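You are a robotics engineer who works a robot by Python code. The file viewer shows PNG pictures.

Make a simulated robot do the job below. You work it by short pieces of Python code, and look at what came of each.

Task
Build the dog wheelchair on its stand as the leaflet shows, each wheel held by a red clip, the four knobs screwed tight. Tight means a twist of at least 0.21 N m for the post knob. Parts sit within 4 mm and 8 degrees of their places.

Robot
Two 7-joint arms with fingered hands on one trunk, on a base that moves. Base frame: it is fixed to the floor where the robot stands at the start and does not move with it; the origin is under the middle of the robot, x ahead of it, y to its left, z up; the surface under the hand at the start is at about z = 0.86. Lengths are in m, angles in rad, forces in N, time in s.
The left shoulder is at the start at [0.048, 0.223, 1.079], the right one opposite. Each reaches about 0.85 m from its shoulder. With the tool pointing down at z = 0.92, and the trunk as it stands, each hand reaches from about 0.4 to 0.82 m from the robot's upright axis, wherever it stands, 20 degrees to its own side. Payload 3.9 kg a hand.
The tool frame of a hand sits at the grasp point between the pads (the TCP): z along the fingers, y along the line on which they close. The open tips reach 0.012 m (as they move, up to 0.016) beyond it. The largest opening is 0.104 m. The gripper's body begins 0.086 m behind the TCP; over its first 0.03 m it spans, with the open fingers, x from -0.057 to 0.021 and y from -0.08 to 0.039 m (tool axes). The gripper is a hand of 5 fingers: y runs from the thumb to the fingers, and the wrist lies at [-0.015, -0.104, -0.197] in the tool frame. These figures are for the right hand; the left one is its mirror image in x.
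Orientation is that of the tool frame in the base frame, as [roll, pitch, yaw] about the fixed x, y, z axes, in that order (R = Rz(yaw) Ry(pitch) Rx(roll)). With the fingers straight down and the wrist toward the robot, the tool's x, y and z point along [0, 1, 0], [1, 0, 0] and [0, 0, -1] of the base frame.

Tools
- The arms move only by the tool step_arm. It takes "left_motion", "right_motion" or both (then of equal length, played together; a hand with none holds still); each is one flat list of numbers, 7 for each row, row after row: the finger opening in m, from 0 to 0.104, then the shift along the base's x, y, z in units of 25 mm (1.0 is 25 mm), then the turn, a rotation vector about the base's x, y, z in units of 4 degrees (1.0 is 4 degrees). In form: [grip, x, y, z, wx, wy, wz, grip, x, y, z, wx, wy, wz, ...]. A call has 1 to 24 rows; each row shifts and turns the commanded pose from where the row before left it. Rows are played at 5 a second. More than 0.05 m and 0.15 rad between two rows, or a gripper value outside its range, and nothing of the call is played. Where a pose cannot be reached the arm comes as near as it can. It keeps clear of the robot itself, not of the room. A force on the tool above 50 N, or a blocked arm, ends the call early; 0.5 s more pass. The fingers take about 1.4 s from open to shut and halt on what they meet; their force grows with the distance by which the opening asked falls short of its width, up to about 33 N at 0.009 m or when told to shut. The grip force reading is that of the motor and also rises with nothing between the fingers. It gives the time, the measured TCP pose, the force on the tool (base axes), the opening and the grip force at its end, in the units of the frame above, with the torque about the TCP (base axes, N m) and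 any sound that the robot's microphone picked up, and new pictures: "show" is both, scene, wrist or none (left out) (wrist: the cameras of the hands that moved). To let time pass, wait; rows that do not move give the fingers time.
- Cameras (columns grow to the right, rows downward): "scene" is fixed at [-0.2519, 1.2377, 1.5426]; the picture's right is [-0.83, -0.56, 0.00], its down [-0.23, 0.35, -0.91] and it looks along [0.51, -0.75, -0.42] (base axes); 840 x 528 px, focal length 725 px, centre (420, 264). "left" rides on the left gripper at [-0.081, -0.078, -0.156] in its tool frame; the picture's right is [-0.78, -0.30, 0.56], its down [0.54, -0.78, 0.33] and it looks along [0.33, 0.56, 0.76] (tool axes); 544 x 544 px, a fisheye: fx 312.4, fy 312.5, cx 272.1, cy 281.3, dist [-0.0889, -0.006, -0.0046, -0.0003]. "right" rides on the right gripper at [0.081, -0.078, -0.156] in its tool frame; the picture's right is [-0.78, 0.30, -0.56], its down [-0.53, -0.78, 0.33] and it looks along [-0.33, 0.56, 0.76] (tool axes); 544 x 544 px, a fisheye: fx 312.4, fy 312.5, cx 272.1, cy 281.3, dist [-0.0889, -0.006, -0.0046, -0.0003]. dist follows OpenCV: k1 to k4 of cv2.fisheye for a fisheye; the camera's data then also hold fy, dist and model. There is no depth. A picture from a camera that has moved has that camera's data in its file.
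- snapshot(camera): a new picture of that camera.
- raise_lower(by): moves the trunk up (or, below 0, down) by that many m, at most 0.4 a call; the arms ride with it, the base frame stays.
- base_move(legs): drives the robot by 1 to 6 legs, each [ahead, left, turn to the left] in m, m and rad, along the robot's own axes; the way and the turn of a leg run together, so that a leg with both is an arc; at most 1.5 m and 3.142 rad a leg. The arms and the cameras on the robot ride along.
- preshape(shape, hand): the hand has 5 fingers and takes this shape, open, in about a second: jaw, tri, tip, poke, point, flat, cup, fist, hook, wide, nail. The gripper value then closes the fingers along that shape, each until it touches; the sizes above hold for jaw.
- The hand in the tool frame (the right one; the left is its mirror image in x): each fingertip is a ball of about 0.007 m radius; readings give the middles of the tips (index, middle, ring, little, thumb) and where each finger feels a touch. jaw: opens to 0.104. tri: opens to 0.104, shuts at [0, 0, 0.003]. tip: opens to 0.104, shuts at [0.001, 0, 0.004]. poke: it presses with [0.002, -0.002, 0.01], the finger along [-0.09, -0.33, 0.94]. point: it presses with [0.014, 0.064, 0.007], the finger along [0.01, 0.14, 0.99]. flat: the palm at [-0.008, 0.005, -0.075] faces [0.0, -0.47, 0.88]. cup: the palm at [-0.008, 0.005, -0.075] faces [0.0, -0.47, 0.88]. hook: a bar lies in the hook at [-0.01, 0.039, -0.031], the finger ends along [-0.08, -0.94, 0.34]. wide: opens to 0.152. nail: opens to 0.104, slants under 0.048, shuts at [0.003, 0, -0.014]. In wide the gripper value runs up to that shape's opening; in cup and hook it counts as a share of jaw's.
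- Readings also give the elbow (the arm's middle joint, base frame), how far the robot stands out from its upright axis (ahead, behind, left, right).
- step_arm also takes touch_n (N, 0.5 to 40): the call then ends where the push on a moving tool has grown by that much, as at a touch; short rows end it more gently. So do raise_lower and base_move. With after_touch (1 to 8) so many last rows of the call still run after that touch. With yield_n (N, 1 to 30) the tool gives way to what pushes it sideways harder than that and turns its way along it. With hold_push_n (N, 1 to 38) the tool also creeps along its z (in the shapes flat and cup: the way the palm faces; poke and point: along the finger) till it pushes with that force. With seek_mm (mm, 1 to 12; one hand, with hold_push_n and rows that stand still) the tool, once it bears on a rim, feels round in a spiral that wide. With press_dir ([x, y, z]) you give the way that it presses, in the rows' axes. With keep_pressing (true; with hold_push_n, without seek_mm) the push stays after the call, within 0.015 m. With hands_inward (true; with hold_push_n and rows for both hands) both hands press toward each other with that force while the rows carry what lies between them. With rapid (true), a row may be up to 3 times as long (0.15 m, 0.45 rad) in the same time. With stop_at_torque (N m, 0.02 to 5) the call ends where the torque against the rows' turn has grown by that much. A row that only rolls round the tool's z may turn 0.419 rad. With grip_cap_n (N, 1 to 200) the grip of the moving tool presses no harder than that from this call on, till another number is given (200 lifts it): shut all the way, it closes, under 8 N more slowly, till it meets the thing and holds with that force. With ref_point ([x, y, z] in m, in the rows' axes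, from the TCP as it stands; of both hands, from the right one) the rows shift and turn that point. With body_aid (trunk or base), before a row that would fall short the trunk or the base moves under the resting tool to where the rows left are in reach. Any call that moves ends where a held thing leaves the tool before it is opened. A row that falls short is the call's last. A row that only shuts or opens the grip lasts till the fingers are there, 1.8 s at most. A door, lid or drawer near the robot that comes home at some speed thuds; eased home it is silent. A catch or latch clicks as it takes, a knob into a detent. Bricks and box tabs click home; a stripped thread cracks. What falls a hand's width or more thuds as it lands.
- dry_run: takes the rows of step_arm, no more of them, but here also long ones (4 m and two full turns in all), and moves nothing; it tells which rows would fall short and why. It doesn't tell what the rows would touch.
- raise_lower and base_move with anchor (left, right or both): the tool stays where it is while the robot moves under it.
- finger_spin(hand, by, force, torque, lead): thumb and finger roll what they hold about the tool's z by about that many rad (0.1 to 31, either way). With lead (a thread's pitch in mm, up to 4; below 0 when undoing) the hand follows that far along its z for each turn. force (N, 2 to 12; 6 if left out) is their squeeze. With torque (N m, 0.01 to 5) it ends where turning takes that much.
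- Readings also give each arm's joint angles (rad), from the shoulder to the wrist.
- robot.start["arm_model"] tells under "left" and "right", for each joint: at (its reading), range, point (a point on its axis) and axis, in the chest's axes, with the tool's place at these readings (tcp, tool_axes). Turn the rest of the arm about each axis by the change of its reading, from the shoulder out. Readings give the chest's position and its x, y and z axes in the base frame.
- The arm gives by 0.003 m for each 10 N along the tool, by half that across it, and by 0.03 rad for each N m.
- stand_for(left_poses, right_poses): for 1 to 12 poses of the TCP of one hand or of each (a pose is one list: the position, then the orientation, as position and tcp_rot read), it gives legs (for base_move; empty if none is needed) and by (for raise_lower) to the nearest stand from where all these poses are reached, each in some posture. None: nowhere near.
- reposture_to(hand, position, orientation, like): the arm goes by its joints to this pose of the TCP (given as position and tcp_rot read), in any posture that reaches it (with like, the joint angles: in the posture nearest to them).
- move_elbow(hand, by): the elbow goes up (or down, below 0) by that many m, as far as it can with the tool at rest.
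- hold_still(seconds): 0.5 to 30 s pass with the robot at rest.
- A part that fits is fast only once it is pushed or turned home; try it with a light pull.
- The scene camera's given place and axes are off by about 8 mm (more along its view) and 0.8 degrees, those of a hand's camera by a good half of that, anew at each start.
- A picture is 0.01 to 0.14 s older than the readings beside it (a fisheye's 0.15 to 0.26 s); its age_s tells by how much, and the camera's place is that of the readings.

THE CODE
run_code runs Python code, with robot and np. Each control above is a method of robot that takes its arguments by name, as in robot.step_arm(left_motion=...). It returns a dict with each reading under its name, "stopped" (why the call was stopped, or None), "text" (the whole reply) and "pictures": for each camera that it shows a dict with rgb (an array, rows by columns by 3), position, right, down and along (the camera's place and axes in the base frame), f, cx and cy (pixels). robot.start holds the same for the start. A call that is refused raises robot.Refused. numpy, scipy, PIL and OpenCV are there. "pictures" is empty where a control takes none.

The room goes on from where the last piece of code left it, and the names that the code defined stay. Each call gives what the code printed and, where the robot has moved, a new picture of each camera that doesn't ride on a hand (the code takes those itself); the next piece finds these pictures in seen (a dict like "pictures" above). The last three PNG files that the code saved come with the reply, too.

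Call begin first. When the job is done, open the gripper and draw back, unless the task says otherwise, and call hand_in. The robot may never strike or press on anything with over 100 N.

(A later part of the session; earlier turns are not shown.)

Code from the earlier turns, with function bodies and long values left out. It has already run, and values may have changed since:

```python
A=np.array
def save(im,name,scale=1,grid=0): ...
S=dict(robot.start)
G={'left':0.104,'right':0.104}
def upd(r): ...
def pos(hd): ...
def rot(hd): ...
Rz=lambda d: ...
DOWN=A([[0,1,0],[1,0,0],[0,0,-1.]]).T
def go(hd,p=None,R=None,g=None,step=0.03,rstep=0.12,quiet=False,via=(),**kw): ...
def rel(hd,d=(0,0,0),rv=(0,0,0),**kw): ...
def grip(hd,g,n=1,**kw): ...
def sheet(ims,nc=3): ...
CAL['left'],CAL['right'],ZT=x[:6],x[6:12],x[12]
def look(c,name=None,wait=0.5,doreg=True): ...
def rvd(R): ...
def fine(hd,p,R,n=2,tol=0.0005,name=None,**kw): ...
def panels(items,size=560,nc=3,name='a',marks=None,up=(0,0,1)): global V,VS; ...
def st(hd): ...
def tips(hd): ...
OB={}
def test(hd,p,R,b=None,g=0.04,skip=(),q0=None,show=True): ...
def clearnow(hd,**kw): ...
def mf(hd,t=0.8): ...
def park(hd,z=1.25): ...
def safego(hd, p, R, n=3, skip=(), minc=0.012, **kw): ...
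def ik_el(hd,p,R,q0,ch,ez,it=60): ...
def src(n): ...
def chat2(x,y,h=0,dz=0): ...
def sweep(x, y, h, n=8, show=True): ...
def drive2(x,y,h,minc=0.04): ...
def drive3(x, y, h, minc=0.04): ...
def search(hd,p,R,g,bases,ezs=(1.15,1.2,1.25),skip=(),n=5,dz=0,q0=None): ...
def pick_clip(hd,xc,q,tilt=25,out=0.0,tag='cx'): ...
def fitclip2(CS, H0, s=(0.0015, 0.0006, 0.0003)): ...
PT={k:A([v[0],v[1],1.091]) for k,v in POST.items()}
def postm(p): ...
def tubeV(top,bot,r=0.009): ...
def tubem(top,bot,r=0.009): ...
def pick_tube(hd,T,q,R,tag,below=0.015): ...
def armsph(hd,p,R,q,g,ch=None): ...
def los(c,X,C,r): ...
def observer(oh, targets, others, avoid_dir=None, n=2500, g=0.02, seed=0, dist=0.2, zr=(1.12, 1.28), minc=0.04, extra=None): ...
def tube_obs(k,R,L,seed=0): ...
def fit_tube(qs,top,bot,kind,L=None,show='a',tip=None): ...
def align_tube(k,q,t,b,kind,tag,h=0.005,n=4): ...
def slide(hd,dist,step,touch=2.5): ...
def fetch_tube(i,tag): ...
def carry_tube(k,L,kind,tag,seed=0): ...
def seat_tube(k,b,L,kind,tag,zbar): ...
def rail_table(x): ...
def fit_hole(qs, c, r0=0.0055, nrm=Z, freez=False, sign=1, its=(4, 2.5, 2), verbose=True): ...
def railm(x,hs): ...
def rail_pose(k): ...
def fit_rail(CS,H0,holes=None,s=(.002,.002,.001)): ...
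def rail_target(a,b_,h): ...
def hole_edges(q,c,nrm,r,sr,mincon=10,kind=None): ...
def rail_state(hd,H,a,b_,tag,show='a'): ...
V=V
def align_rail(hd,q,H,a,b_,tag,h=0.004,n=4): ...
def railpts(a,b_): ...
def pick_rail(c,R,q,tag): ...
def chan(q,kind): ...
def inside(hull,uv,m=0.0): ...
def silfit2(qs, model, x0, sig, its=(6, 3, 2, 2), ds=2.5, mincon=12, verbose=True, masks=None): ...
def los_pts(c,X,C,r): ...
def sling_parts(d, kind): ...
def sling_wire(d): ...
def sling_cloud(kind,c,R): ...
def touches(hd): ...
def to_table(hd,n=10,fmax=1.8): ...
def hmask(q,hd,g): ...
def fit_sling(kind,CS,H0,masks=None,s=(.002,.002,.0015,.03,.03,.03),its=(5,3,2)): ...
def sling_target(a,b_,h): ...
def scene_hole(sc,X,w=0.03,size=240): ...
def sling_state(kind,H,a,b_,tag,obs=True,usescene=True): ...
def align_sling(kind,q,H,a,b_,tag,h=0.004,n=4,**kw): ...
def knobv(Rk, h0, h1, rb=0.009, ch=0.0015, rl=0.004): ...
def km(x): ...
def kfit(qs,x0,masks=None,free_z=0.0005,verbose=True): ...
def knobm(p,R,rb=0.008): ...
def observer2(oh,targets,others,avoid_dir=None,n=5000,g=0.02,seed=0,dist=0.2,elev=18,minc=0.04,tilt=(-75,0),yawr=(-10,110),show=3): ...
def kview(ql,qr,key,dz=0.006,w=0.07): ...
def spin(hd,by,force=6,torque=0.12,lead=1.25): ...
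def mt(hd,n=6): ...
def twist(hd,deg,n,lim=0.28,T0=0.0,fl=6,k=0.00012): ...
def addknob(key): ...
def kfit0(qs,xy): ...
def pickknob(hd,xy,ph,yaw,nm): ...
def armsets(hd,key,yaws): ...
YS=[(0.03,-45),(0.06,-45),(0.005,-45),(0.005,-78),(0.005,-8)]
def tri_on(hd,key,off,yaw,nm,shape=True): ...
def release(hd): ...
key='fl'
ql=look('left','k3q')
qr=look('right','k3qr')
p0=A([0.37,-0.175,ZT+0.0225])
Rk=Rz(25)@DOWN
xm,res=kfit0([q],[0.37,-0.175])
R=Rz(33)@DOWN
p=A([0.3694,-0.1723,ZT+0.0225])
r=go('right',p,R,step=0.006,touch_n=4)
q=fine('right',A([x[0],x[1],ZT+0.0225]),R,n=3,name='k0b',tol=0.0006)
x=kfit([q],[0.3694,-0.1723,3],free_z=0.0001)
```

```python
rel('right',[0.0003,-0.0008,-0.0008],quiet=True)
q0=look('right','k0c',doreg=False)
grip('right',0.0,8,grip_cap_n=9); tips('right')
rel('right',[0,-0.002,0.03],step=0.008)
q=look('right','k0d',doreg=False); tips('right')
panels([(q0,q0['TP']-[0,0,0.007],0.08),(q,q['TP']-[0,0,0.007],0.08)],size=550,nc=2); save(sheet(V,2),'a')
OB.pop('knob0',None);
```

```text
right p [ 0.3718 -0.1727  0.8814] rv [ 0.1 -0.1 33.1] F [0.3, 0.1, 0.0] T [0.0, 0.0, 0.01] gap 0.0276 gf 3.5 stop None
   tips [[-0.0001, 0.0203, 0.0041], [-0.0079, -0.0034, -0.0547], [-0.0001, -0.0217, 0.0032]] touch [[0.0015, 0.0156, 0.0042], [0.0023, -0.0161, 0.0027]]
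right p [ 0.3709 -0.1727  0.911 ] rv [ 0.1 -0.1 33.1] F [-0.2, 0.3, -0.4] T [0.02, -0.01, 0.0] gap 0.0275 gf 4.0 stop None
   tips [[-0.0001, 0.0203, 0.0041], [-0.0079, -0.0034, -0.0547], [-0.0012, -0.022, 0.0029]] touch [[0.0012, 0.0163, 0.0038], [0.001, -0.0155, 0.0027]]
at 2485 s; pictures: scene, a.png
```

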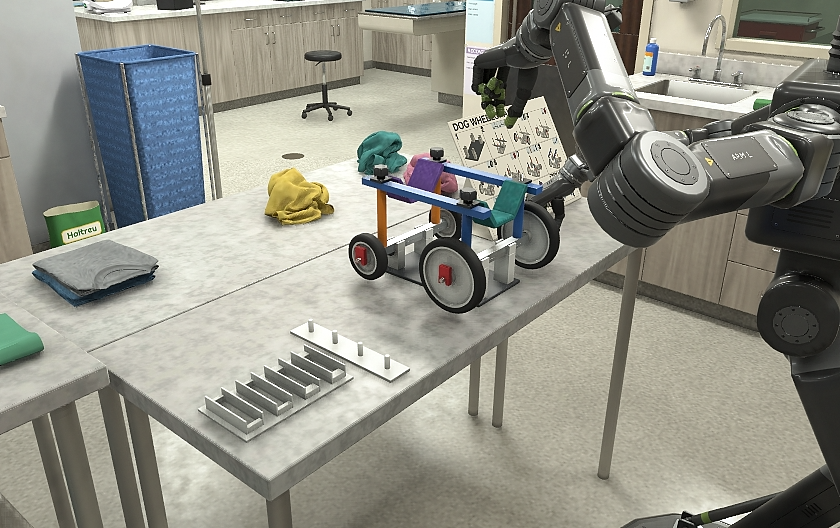

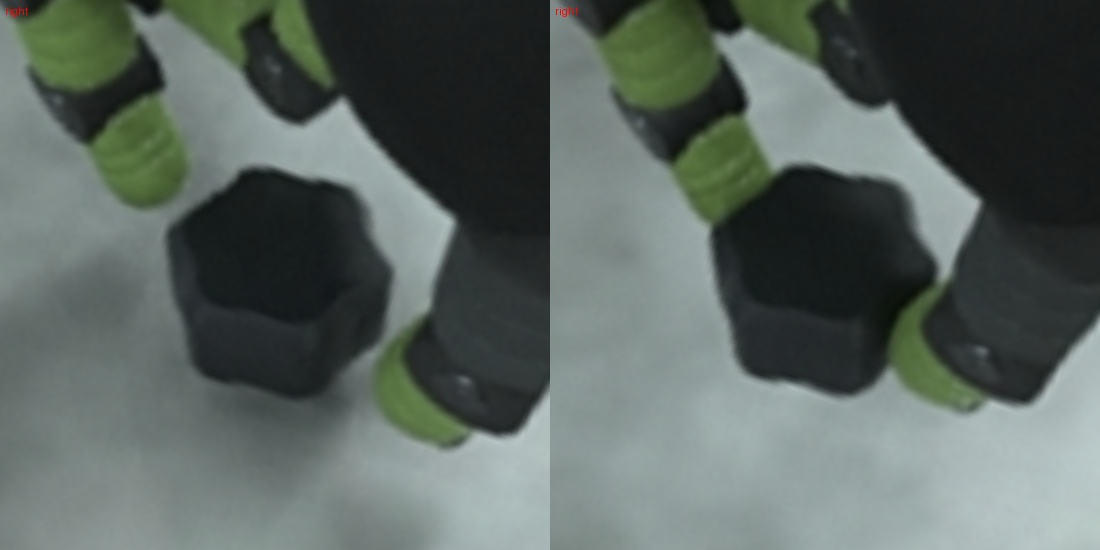

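```python
key='nr'; Rn=Rz(45)@DOWN
safego('right',[0.365,-0.195,0.97],Rz(33)@DOWN,n=1,minc=0.02)
safego('right',[0.365,-0.19,1.17],Rn,n=2,minc=0.02)
safego('right',PT[key]+[0,0,0.0225+0.05],Rn,n=2)
for z,yw in YS:
    e,m,c=test('right',PT[key]+[0,0,z],Rz(-yw)@DOWN,None,0.028,skip=('post'+key,'t'+key),show=False); print(z,yw,round(e,4),round(m,2),[x for x in c if x[2]!='finger'][:2])
sets=armsets('right',key,YS)
obs_=observer2('left',[PT[key],PT[key]+[0,0,0.008],PT[key]-[0,0,0.010]],sets,avoid_dir=[1,0,0],n=10000,show=6,minc=0.055,elev=22,seed=3)
```

```text
right p [ 0.3677 -0.196   0.9709] rv [ 0.2 -0.  33.1] F [0.1, -1.0, -0.9] T [0.0, 0.05, 0.01] gap 0.0272 gf 4.0 stop None
   elbow [0.0608, -0.4708, 1.1415] [ 0.96  0.79 -1.04  1.71  1.02 -1.06  0.25] [(0.066, 'cn', 'finger'), (0.069, 'axles', 'finger'), (0.069, 'wnr', 'finger'), (0.099, 'table', 'finger')]
right p [ 0.3644 -0.1891  1.1692] rv [ 0.3  0.2 45.3] F [0.0, -0.5, -0.4] T [-0.02, 0.01, -0.02] gap 0.0271 gf 4.3 stop None
   elbow [0.1055, -0.4577, 1.224] [ 1.34  0.74 -0.92  1.65  1.4  -1.43  0.03] [(0.148, 'teal', 'finger'), (0.151, 'postnr', 'finger'), (0.154, 'railR', 'finger'), (0.165, 'tnr', 'finger')]
right p [ 0.3652 -0.0391  1.1648] rv [-0.3 -0.  45. ] F [-0.1, -0.5, -0.3] T [-0.03, 0.02, 0.02] gap 0.0271 gf 3.5 stop None
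   elbow [0.1625, -0.3629, 1.235] [ 1.41  0.4  -1.05  1.59  1.21 -1.41  0.29] [(0.061, 'postnr', 'finger'), (0.074, 'teal', 'finger'), (0.08, 'railR', 'finger'), (0.094, 'tnr', 'finger')]
0.03 -45 0.0 0.77 []
0.06 -45 0.0 0.75 []
0.005 -45 0.0 0.79 []
0.005 -78 0.0 0.74 []
0.005 -8 0.0 0.62 []
observer left [0.492 0.038 1.155] [ -0. -48. -77.] cam-target [-0.03  0.19  0.09] score 0.85 249 elbow [0.13 0.32 1.15] mar 0.82 [(0.067, 'Knl', 'cam'), (0.083, 'railL', 'finger')]
observer left [0.477 0.038 1.134] [-11. -40. -64.] cam-target [-0.05  0.17  0.1 ] score 0.79 249 elbow [0.12 0.34 1.14] mar 0.90 [(0.055, 'Knl', 'hand'), (0.065, 'teal', 'hand')]
observer left [0.493 0.016 1.173] [ -8. -52. -87.] cam-target [0.  0.2 0.1] score 0.77 249 elbow [0.16 0.27 1.17] mar 0.65 [(0.071, 'Knl', 'cam'), (0.087, 'postnl', 'cam')]
observer left [0.452 0.051 1.143] [  6. -45. -93.] cam-target [-0.04  0.23  0.1 ] score 0.76 249 elbow [0.13 0.34 1.16] mar 0.87 [(0.059, 'Knl', 'hand'), (0.073, 'railL', 'finger')]
observer left [0.482 0.038 1.117] [-10. -31. -78.] cam-target [-0.02  0.19  0.11] score 0.74 249 elbow [0.15 0.3  1.17] mar 0.76 [(0.058, 'railL', 'finger'), (0.064, 'Knl', 'hand')]
observer left [0.497 0.016 1.166] [-12. -47. -87.] cam-target [0.01 0.2  0.11] score 0.73 249 elbow [0.17 0.25 1.19] mar 0.60 [(0.076, 'Knl', 'cam'), (0.091, 'postnl', 'cam')]
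at 2491 s; pictures: scene
```

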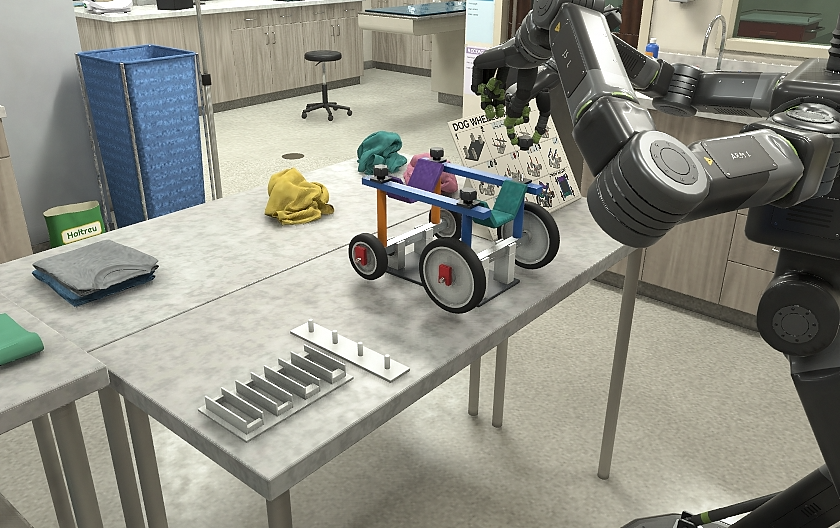

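```python
po,Ro=obs_[0]
safego('left',po+[-0.04,0.12,0.12],Ro,n=3,minc=0.03)
safego('left',po,Ro,n=2,minc=0.03)
pn=PT[key]+[0.0,0.0005,0.0225+0.007]
go('right',pn+[0,0,0.012],Rn,step=0.008,quiet=True)
qo=look('right','k0f')
rel('right',pn-qo['TP'],rvd(Rn@qo['TR'].T),step=0.004,touch_n=3,quiet=True)
qo=fine('right',pn,Rn,n=2,name='k0f'); qv=look('left','k0fl')
kview(qo,qv,key); print(S['right_elbow']); clearnow('right'); st('right')
```

```text
left p [0.4568 0.1581 1.2752] rv [  0.2 -48.2 -76.9] F [-0.2, -0.9, -0.7] T [-0.01, 0.0, -0.01] gap 0.0182 gf 0.1 stop None
   elbow [0.1031, 0.4089, 1.2328] [ 1.38  0.74 -0.85  1.23  2.11 -1.07 -1.3 ] [(0.163, 'Knl', 'finger'), (0.179, 'postnl', 'finger'), (0.186, 'railL', 'finger'), (0.186, 'teal', 'finger')]
left p [0.4912 0.0395 1.1511] rv [ -0.6 -48.3 -76.8] F [0.3, -0.2, 0.3] T [0.01, -0.01, 0.0] gap 0.0182 gf 0.0 stop None
   elbow [0.1287, 0.3456, 1.1744] [ 1.2   0.52 -0.93  1.18  2.01 -0.81 -1.4 ] [(0.067, 'Knl', 'cam'), (0.083, 'railL', 'finger'), (0.084, 'postnl', 'cam'), (0.09, 'teal', 'hand')]
  reg 60 [ 0.8 -0.1 -0.4  0.1 -1.7 -0.9] res 0.15
  reg 60 [ 1.1  0.1  0.   0.5 -2.2  0.5] res 0.15
  err mm [-0.3  0.3 -0.1] deg [-0.26 -0.31 -0.17]
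  reg 67 [ 0.   0.2 -0.4 -0.5 -0.5  1.2] res 0.15
  err mm [-0.  -0.3  0. ] deg [ 0.19 -0.06  0.33]
  reg 58 [ 0.3  0.3 -1.1  0.9 -0.7  1. ] res 0.15
  err mm [-0.1 -0.2 -1.3] deg [-0.05  0.29 -0.17]
  reg 8 [-0.8 -0.4 -0.  -0.5  0.9 -0.6] res 0.24
[0.1604, -0.368, 1.2139]
   clear [(0.025, 'postnr', 'finger'), (0.032, 'teal', 'finger'), (0.039, 'railR', 'finger'), (0.054, 'tnr', 'finger')]
right p [ 0.3665 -0.0378  1.1244] rv [-0.1 -0.2 45.1] F [-0.1, 0.0, 0.0] T [-0.02, -0.01, -0.01] gap 0.0272 gf 4.7 stop None
at 2504 s; pictures: scene, a.png
```

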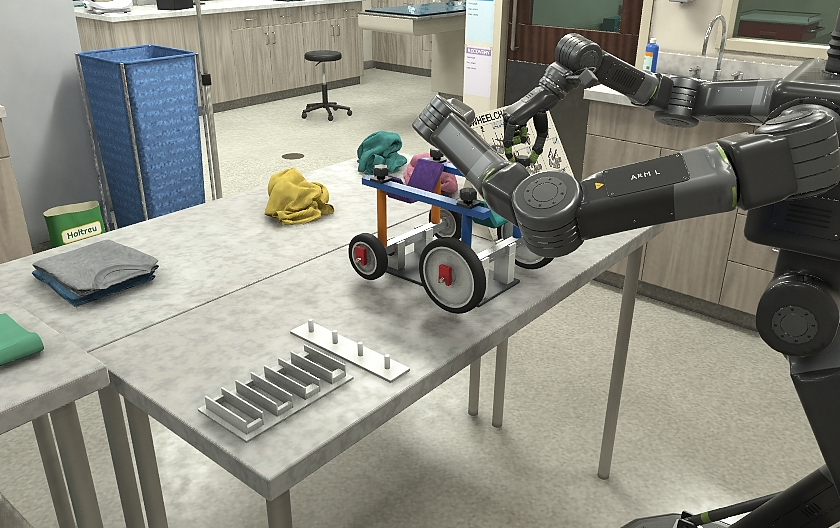

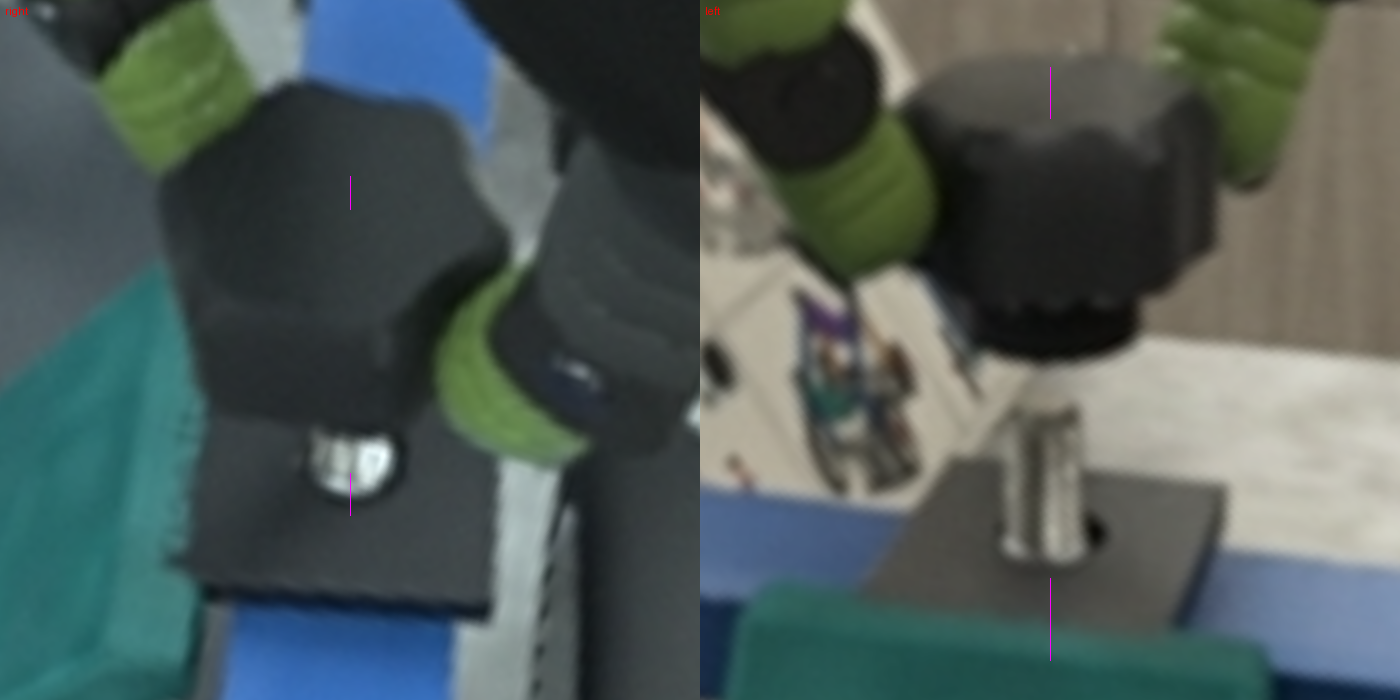

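```python
pn=qo['TP']+[0.0014,-0.0016,-0.003]
rel('right',pn-qo['TP'],step=0.002,touch_n=3,quiet=True)
qo=fine('right',pn,Rn,n=2,name='k0g'); qv=look('left','k0gl',doreg=False)
kview(qo,qv,key)
```

```text
reg 55 [ 0.4 -0.1 -1.  -0.2 -1.   1.4] res 0.16
  err mm [-0.6 -0.6  0.9] deg [-0.01  0.22 -0.16]
  reg 57 [-0.   0.6 -0.5  0.2 -0.5  0.8] res 0.14
  err mm [0.  0.3 0.1] deg [-0.04  0.3  -0.15]
  reg 65 [ 0.4  0.4  0.6  0.3 -1.4  1.4] res 0.20
  err mm [ 0.4 -0.4 -0.5] deg [-0.08 -0.19  0.13]
at 2508 s; pictures: scene, a.png
```

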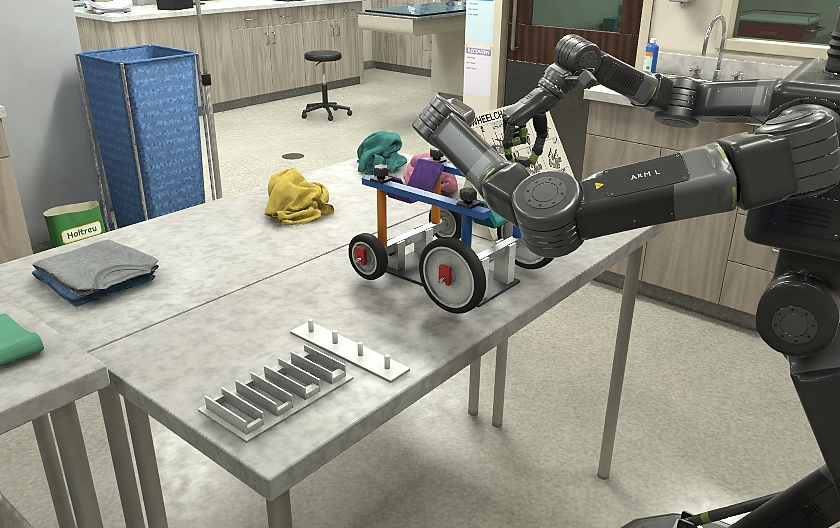

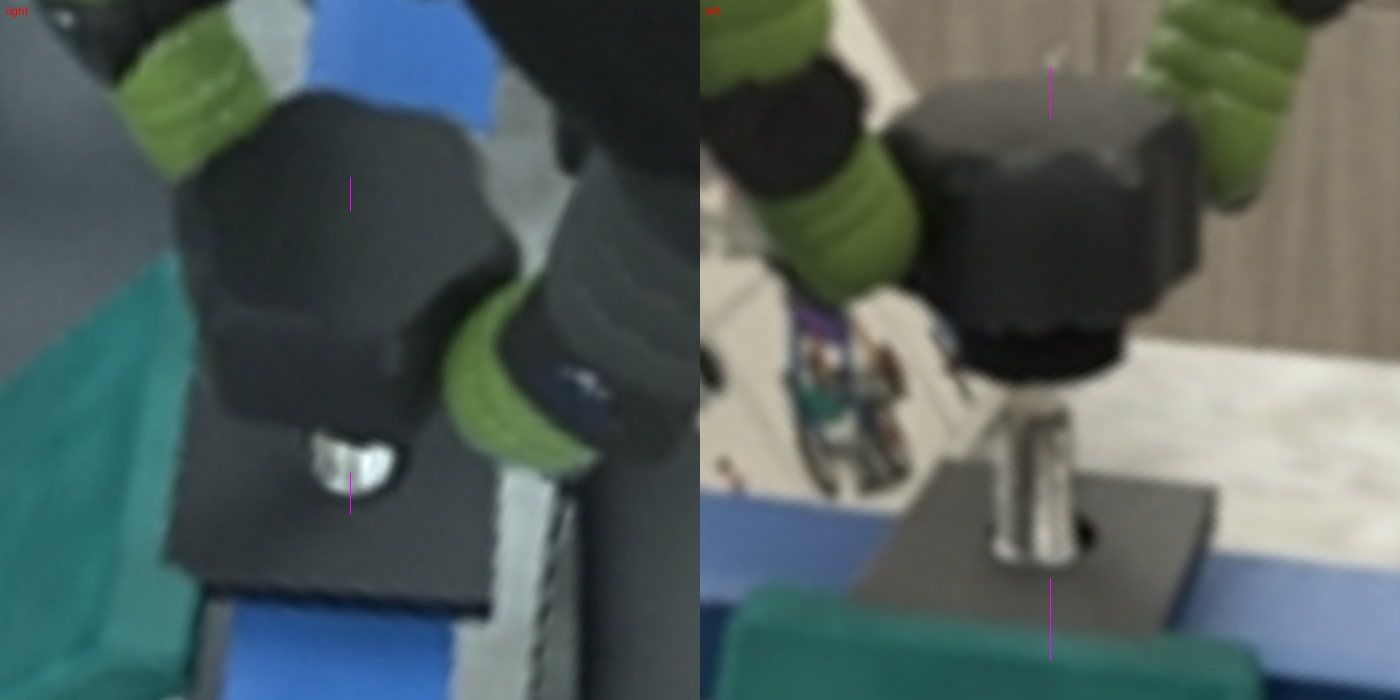

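```python
f0=mf('right',1.0)
rel('right',[0.0006,-0.0005,-0.001],quiet=True,touch_n=2.5)
r=rel('right',[0,0,-0.018],step=0.001,touch_n=2.0)
print('f',mf('right',1.0)-f0)
qo=look('right','k0h'); qv=look('left','k0hl',doreg=False); print(qo['TP']-PT[key])
kview(qo,qv,key)
```

```text
> stopped in row 17 (right hand): the force on the tool changed by as much as was asked; the commanded pose now lies on the row's line, as far along as the tool got
right p [ 0.3675 -0.039   1.1058] rv [ 0.2  0.3 45. ] F [0.5, 0.8, -1.5] T [0.0, -0.01, 0.01] gap 0.0299 gf 3.6 stop stopped in row 17 (right hand): the force on the tool changed by as much as was asked; the commanded pose now lies on the row's line, as far along as the tool got
f [ 0.2413  0.9083 -1.4   ]
  reg 63 [ 0.3 -0.1 -0.5 -0.1 -0.6  0.5] res 0.13
[ 0.0013 -0.0014  0.0125]
at 2516 s; pictures: scene, a.png
```

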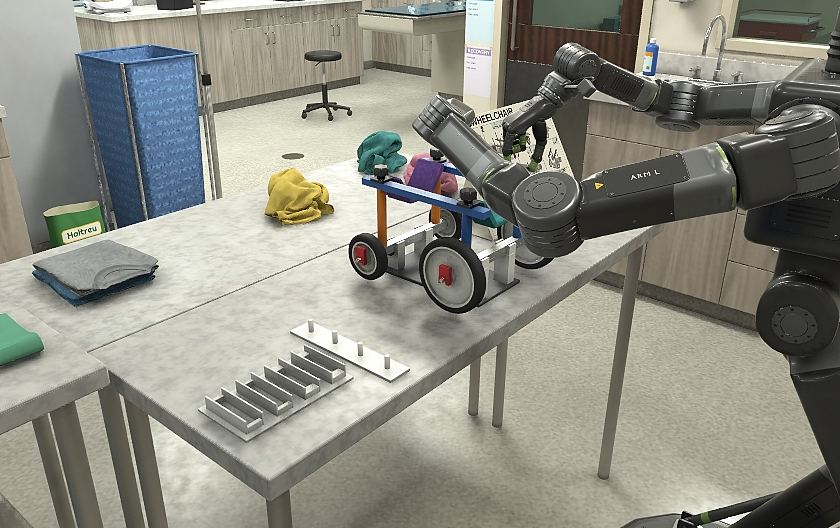

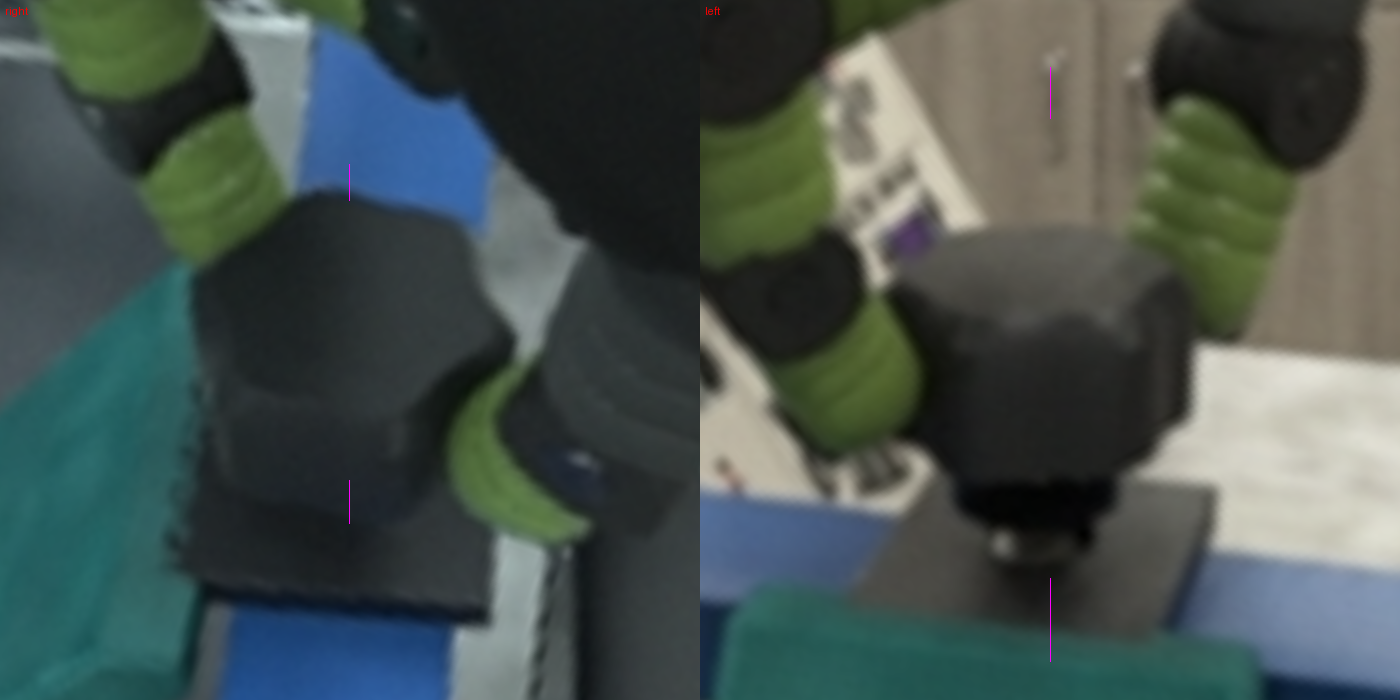

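```python
r=rel('right',[0,0.0003,-0.0007],step=0.001,touch_n=3,quiet=True)
print('f',mf('right',1.0)-f0)
qv0=look('left','k0il',doreg=False)
r=spin('right',3.14,force=6,torque=0.12,lead=1.4)
qo=look('right','k0j'); qv=look('left','k0jl',doreg=False); print(qo['TP']-PT[key])
kview(qv0,qv,key)
```

```text
f [-0.5648  0.6272 -0.08  ]
fingers rolled: 3.176
strokes: 6 | stopped: None
right p [ 0.3671 -0.039   1.1054] rv [ 0.2  0.2 44.8] F [0.0, 0.3, 0.4] T [-0.03, -0.01, -0.01] gap 0.03 gf 0.1 stop None
  reg 62 [ 0.3 -0.2 -0.8 -0.6 -0.9  0.9] res 0.14
[ 0.001  -0.0011  0.0117]
at 2532 s; pictures: scene, a.png
```

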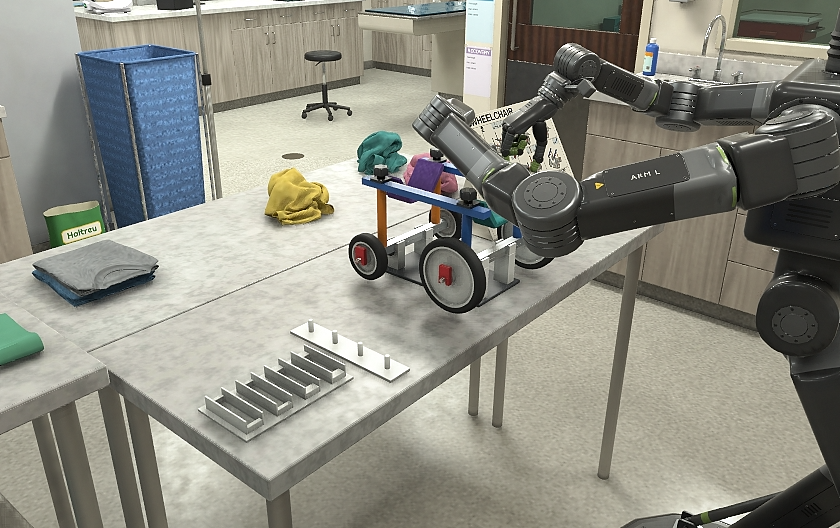

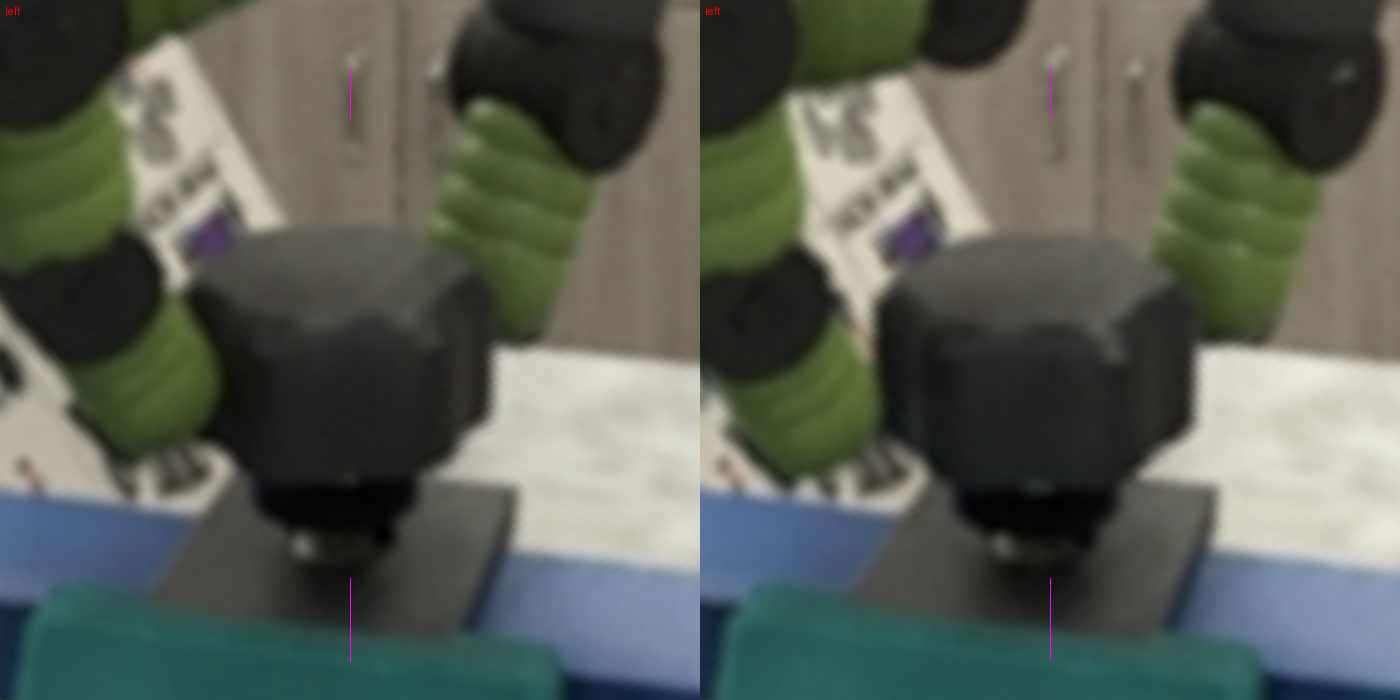

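```python
r=spin('right',14,force=6,torque=0.12,lead=1.4)
qo=look('right','k0k'); qv=look('left','k0kl',doreg=False); print(qo['TP']-PT[key])
if not r['stopped']:
    r=spin('right',10,force=8,torque=0.12,lead=1.0)
    qo=look('right','k0l'); qv=look('left','k0ll',doreg=False); print(qo['TP']-PT[key])
kview(qo,qv,key)
```

```text
fingers rolled: 13.963
strokes: 19 | stopped: None
right p [ 0.3686 -0.0392  1.1006] rv [ 0.2  0.2 44.8] F [0.2, 0.8, -0.4] T [0.0, -0.01, 0.0] gap 0.0292 gf 0.0 stop None
  reg 57 [-0.4  0.  -0.2 -0.7 -0.1 -0.2] res 0.13
[ 0.0013 -0.0008  0.0082]
fingers rolled: 2.653
strokes: 4
stopped: the twist at the wrist rose to the torque asked for | stopped: the twist at the wrist rose to the torque asked for
right p [ 0.3686 -0.0389  1.101 ] rv [ 0.2  0.2 44.8] F [-0.2, -0.3, -0.6] T [-0.01, 0.04, -0.01] gap 0.0342 gf 0.0 stop the twist at the wrist rose to the torque asked for
  reg 59 [-0.5  0.1  0.  -0.8  0.  -0.1] res 0.14
[ 0.001  -0.0005  0.0088]
at 2586 s; pictures: scene, a.png
```

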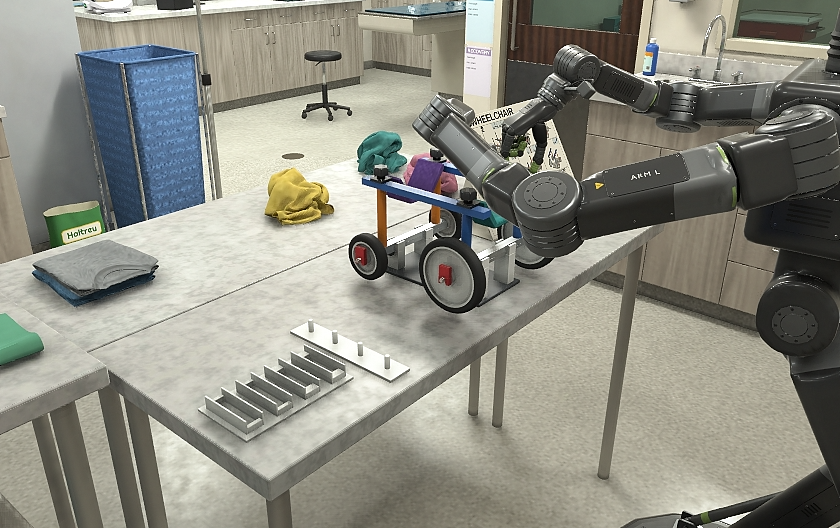

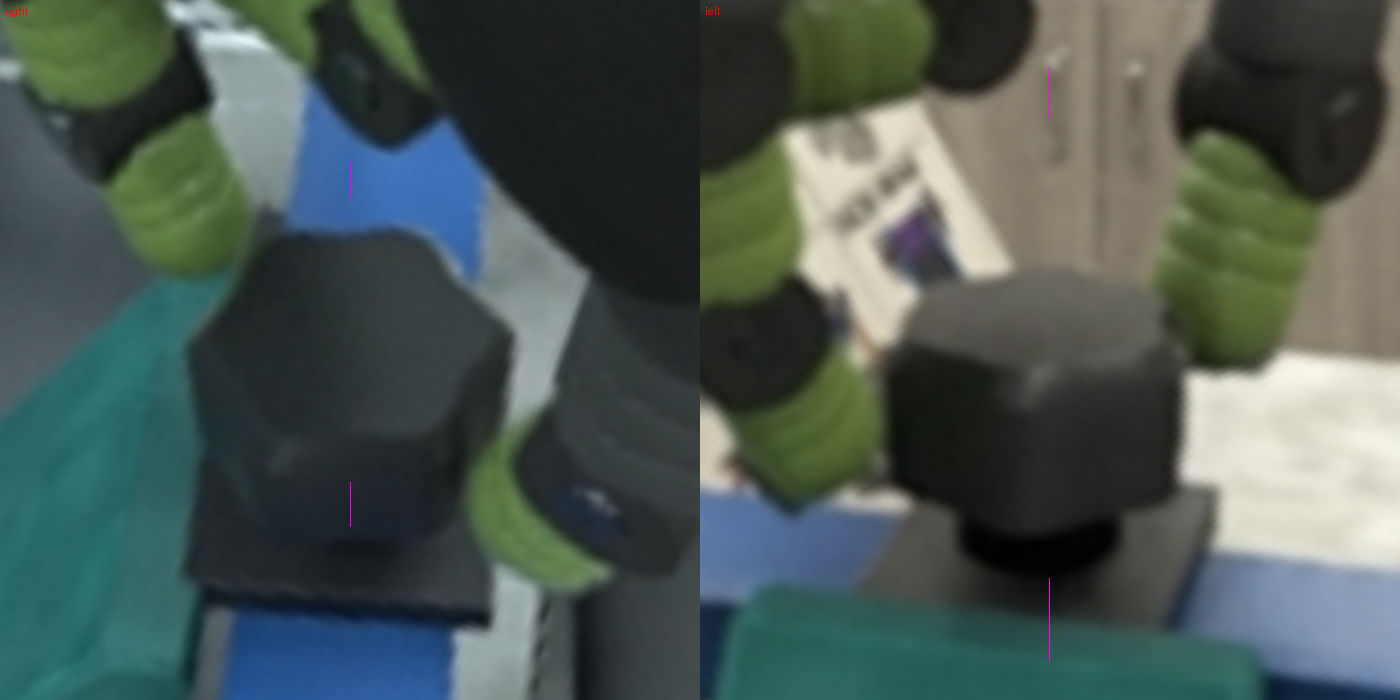

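```python
tri_on('right',key,[0.0008,0.0,0],77,'k0n')
twist('right',3,11,lim=0.27)
qo=look('right','k0o'); qv=look('left','k0ol',doreg=False); kview(qo,qv,key); clearnow('right')
```

```text
right p [ 0.3684 -0.0389  1.1011] rv [ 0.2  0.2 44.8] F [-0.8, 0.0, 0.9] T [0.02, 0.01, -0.01] gap 0.0435 gf 0.0 stop None
right p [ 0.3673 -0.0398  1.1377] rv [ 0.2  0.2 44.8] F [-0.6, 0.5, 0.8] T [0.02, 0.02, 0.0] gap 0.0453 gf 0.0 stop None
right p [ 0.366  -0.0391  1.1294] rv [ 0.   0.2 77.1] F [0.0, 0.2, 0.5] T [-0.01, 0.03, 0.0] gap 0.0453 gf 0.1 stop None
   elbow [0.1647, -0.3444, 1.207] [ 1.34  0.35 -0.99  1.37  1.5  -1.41 -0.43] [(0.035, 'postnr', 'finger'), (0.038, 'teal', 'finger'), (0.048, 'railR', 'finger'), (0.062, 'tnr', 'finger')]
  reg 72 [ 0.6  0.4 -1.1 -0.6 -2.1  0.9] res 0.16
  err mm [-0.  -1.6  1.3] deg [ 0.03 -0.06  0.06]
  reg 72 [-0.5  0.6 -1.2 -0.2 -1.   0.8] res 0.15
  err mm [-0.3 -0.1 -0.7] deg [ 0.01 -0.07  0.06]
  reg 67 [-0.5  0.4 -0.6 -0.5 -0.3  1.2] res 0.16
  err mm [-0.5  0.6  0.8] deg [ 0.05 -0.09  0.1 ]
right p [ 0.3685 -0.0393  1.0998] rv [ 0.1  0.1 77. ] F [0.2, -1.1, 0.2] T [0.03, -0.01, 0.02] gap 0.0238 gf 14.4 stop None
   tips [[0.0088, 0.0191, 0.0038], [-0.0094, 0.0183, 0.0031], [0.0002, -0.0199, 0.0027]] touch [[0.0063, 0.0159, 0.0044], [-0.0063, 0.0137, 0.0035], [0.0, -0.0153, 0.0028]]
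T [ 0.007  0.02  -0.003] F [-0.66 -0.79  0.12]
   clear [(0.006, 'postnr', 'finger'), (0.007, 'teal', 'finger'), (0.015, 'railR', 'finger'), (0.03, 'tnr', 'finger')]
yaw 74.1 Tz 0.080 F [-2.6 -0.3 -0. ] gap 0.0221 gf 19.4 tips x [ 8.2 -9.  -0.8]  
yaw 71.0 Tz 0.147 F [-1.  -0.2  0.1] gap 0.0219 gf 19.8 tips x [ 8.2 -9.  -1.1]  
yaw 68.4 Tz 0.177 F [-0.9 -0.4  0.2] gap 0.022 gf 19.6 tips x [  8.2 -10.1  -0.4]  
yaw 65.2 Tz 0.163 F [-1.  -0.2  0.2] gap 0.022 gf 20.1 tips x [  9.8 -10.1  -0.4]  
yaw 61.8 Tz 0.053 F [ 1.9 -0.4 -0.2] gap 0.0219 gf 19.5 tips x [ 9.8 -9.4  1.3]  
yaw 59.3 Tz 0.120 F [ 0.6 -1.8  0.1] gap 0.0215 gf 19.5 tips x [ 8.4 -9.6 -0.6]  
yaw 56.1 Tz 0.167 F [ 0.2 -1.4 -0.1] gap 0.0215 gf 19.8 tips x [ 8.4 -9.4 -0.4]  
yaw 53.3 Tz 0.183 F [ 1.1 -2.4  0. ] gap 0.0213 gf 19.3 tips x [ 8.4 -9.5  0. ]  
yaw 50.2 Tz 0.193 F [ 2.5 -1.4 -0.2] gap 0.0212 gf 20.2 tips x [ 8.7 -9.5  0. ]  
yaw 47.1 Tz 0.180 F [ 1.2 -2.6  0.2] gap 0.0209 gf 19.6 tips x [ 9.8 -9.8  0. ]  
yaw 44.3 Tz 0.213 F [ 1.6 -2.6  0.2] gap 0.0207 gf 19.9 tips x [ 8.6 -8.5  0. ]  
  reg 58 [ 0.1  0.2 -0.7 -0.3 -0.3  0.7] res 0.15
   clear [(0.005, 'postnr', 'finger'), (0.011, 'teal', 'finger'), (0.016, 'railR', 'finger'), (0.031, 'tnr', 'finger')]
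at 2628 s; pictures: scene, a.png
```

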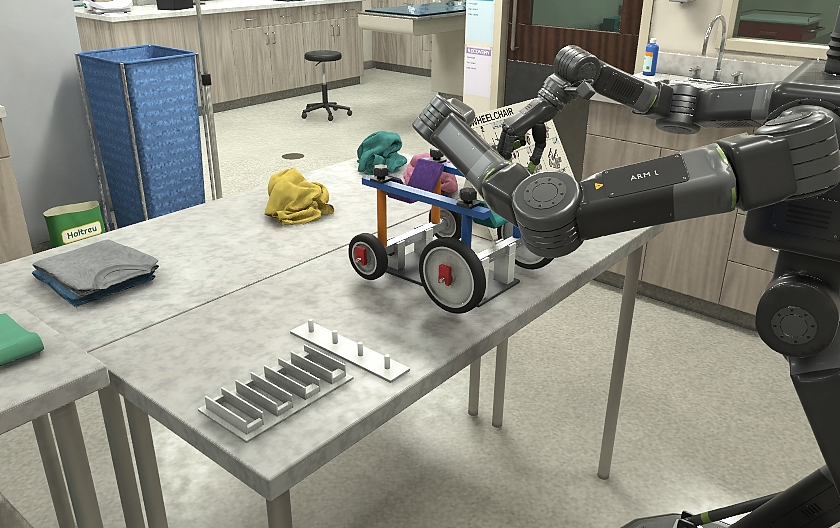

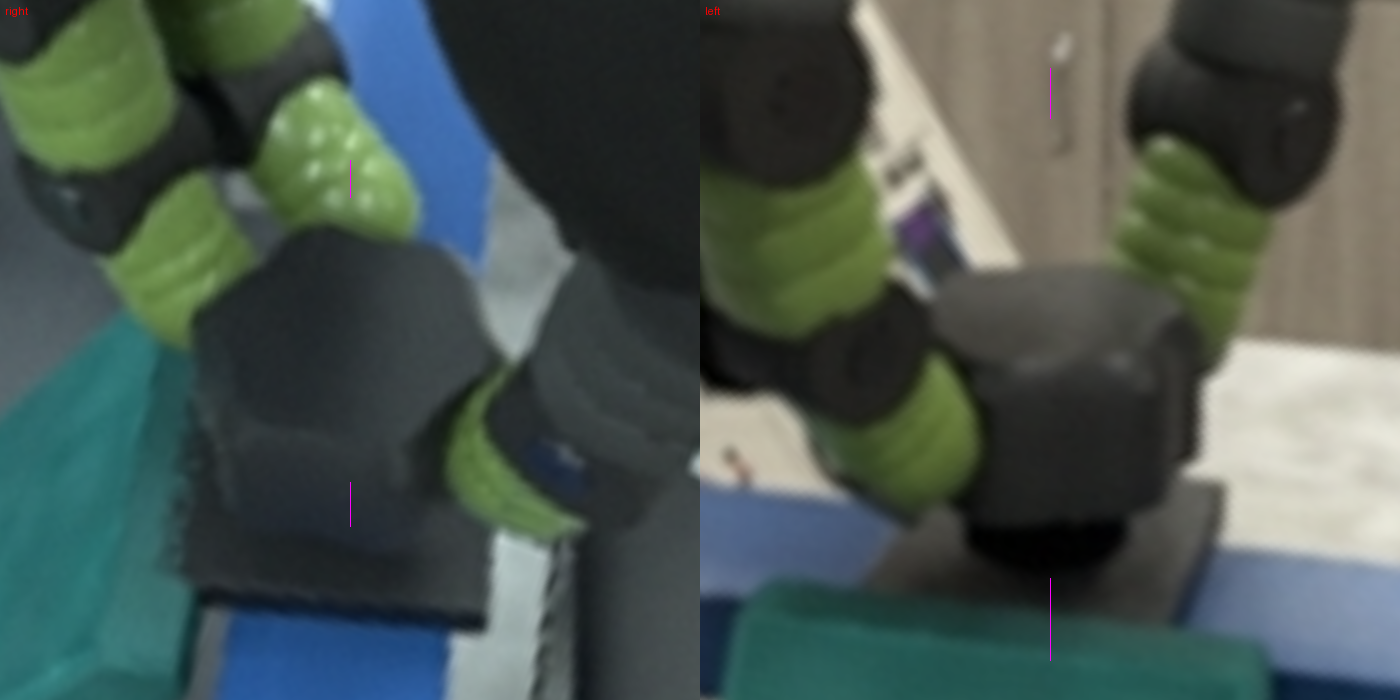

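```python
twist('right',3,12,lim=0.29)
T,F,sd=mt('right',8); print('held torque',T.round(3),sd,F.round(1))
qo=look('right','k0p'); qv=look('left','k0pl',doreg=False); kview(qo,qv,key); clearnow('right')
```

```text
yaw 41.3 Tz 0.230 F [ 0.9 -2.6 -0.3] gap 0.0209 gf 20.0 tips x [ 9.8 -8.5  0. ]  
yaw 38.3 Tz 0.233 F [ 1.3 -3.   0.1] gap 0.0209 gf 20.3 tips x [ 9.8 -8.5  0. ]  
yaw 35.2 Tz 0.250 F [-0.2 -3.7 -0.1] gap 0.0208 gf 20.3 tips x [10.4 -8.5  0. ]  
yaw 32.3 Tz 0.233 F [-0.2 -2.4  0.1] gap 0.0207 gf 19.9 tips x [ 9.1 -8.5  0. ]  
yaw 29.3 Tz 0.277 F [-0.5 -2.6  0. ] gap 0.0204 gf 20.2 tips x [ 9.1 -8.5  1.1]  
yaw 26.4 Tz 0.247 F [-1.5 -3.1  0. ] gap 0.0193 gf 20.4 tips x [ 9.1 -9.3 -0.2]  
yaw 23.4 Tz 0.267 F [-1.9 -1.4  0. ] gap 0.0194 gf 19.8 tips x [ 9.1 -9.3 -0.2]  
yaw 20.2 Tz 0.267 F [-2.  -0.4  0.1] gap 0.0194 gf 20.4 tips x [ 9.1 -9.3 -0.1]  
yaw 17.2 Tz 0.283 F [-3.6 -1.2  0.4] gap 0.0198 gf 20.1 tips x [ 9.1 -9.3  0.1]  
yaw 13.7 Tz 0.087 F [-2.9 -5.4  0.4] gap 0.0208 gf 19.8 tips x [ 7.9 -8.8  1.5]  
yaw 10.7 Tz 0.033 F [-0.1 -5.2 -0.4] gap 0.0206 gf 20.1 tips x [ 7.9 -8.8 -0.2]  
yaw 8.0 Tz 0.083 F [-1.  -4.6  0.4] gap 0.0207 gf 20.3 tips x [ 8.4 -8.8 -1.6]  
held torque [-0.018 -0.02   0.096] 0.0186664806538351 [-1.5 -4.9  0.5]
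  reg 42 [-1.1  0.1  0.2 -1.  -0.3 -0. ] res 0.13
   clear [(0.006, 'postnr', 'finger'), (0.01, 'teal', 'finger'), (0.016, 'railR', 'finger'), (0.03, 'tnr', 'finger')]
at 2658 s; pictures: scene, a.png
```

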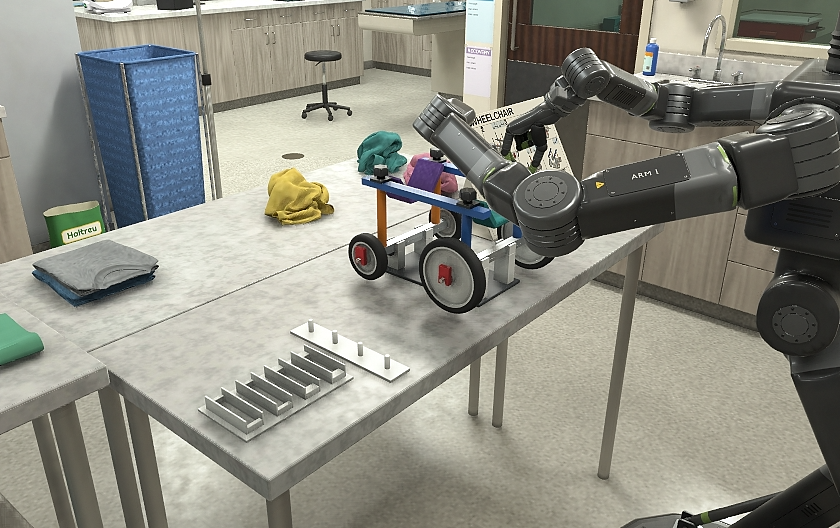

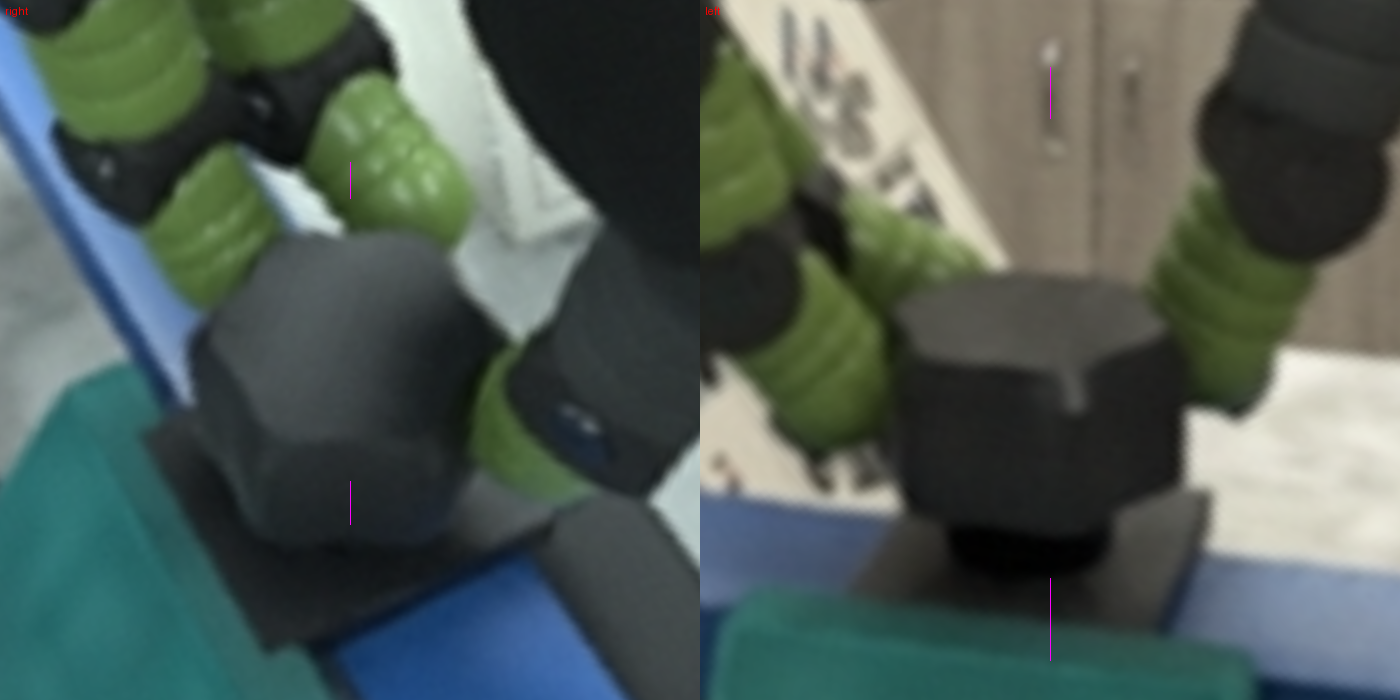

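```python
print({k:v for k,v in S.items() if any(w in k.lower() for w in('sound','heard','micro','hear'))})
print(list(S.keys()))
import dis
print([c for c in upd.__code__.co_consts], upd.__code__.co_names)
tips('right')
grip('right',0.048,8)
T0,F,sd=mt('right',4); print('free torque',T0.round(3),F.round(1))
qo=look('right','k0q'); qv=look('left','k0ql',doreg=False); print(qo['TP']-PT[key]); kview(qo,qv,key)
```

```text
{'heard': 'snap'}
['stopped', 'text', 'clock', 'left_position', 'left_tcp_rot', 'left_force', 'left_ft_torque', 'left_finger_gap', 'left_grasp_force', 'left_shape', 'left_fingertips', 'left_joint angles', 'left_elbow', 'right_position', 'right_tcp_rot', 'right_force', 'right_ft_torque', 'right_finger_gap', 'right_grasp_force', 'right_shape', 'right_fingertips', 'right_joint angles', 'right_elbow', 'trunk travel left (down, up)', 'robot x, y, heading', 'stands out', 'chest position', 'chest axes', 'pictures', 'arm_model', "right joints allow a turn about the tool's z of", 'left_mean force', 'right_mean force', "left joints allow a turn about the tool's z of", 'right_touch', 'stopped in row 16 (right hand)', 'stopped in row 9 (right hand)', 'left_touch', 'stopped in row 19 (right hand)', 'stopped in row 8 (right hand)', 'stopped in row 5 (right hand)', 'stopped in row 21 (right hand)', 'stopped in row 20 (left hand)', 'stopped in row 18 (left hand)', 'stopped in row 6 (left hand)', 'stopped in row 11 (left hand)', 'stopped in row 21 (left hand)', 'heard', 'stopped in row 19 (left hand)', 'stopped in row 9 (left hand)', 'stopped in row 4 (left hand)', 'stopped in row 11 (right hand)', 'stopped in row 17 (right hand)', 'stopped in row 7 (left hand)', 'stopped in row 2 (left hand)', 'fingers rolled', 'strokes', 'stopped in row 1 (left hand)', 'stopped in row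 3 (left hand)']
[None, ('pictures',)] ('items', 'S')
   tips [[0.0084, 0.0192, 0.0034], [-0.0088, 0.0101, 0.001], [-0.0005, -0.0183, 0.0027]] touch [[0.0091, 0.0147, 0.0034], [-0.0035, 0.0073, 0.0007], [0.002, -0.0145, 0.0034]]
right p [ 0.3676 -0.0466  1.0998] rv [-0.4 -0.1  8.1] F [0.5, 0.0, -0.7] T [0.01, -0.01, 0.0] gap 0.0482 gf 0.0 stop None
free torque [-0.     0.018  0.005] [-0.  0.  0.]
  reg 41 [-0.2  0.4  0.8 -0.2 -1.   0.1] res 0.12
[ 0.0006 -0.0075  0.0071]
at 2665 s; pictures: scene, a.png
```

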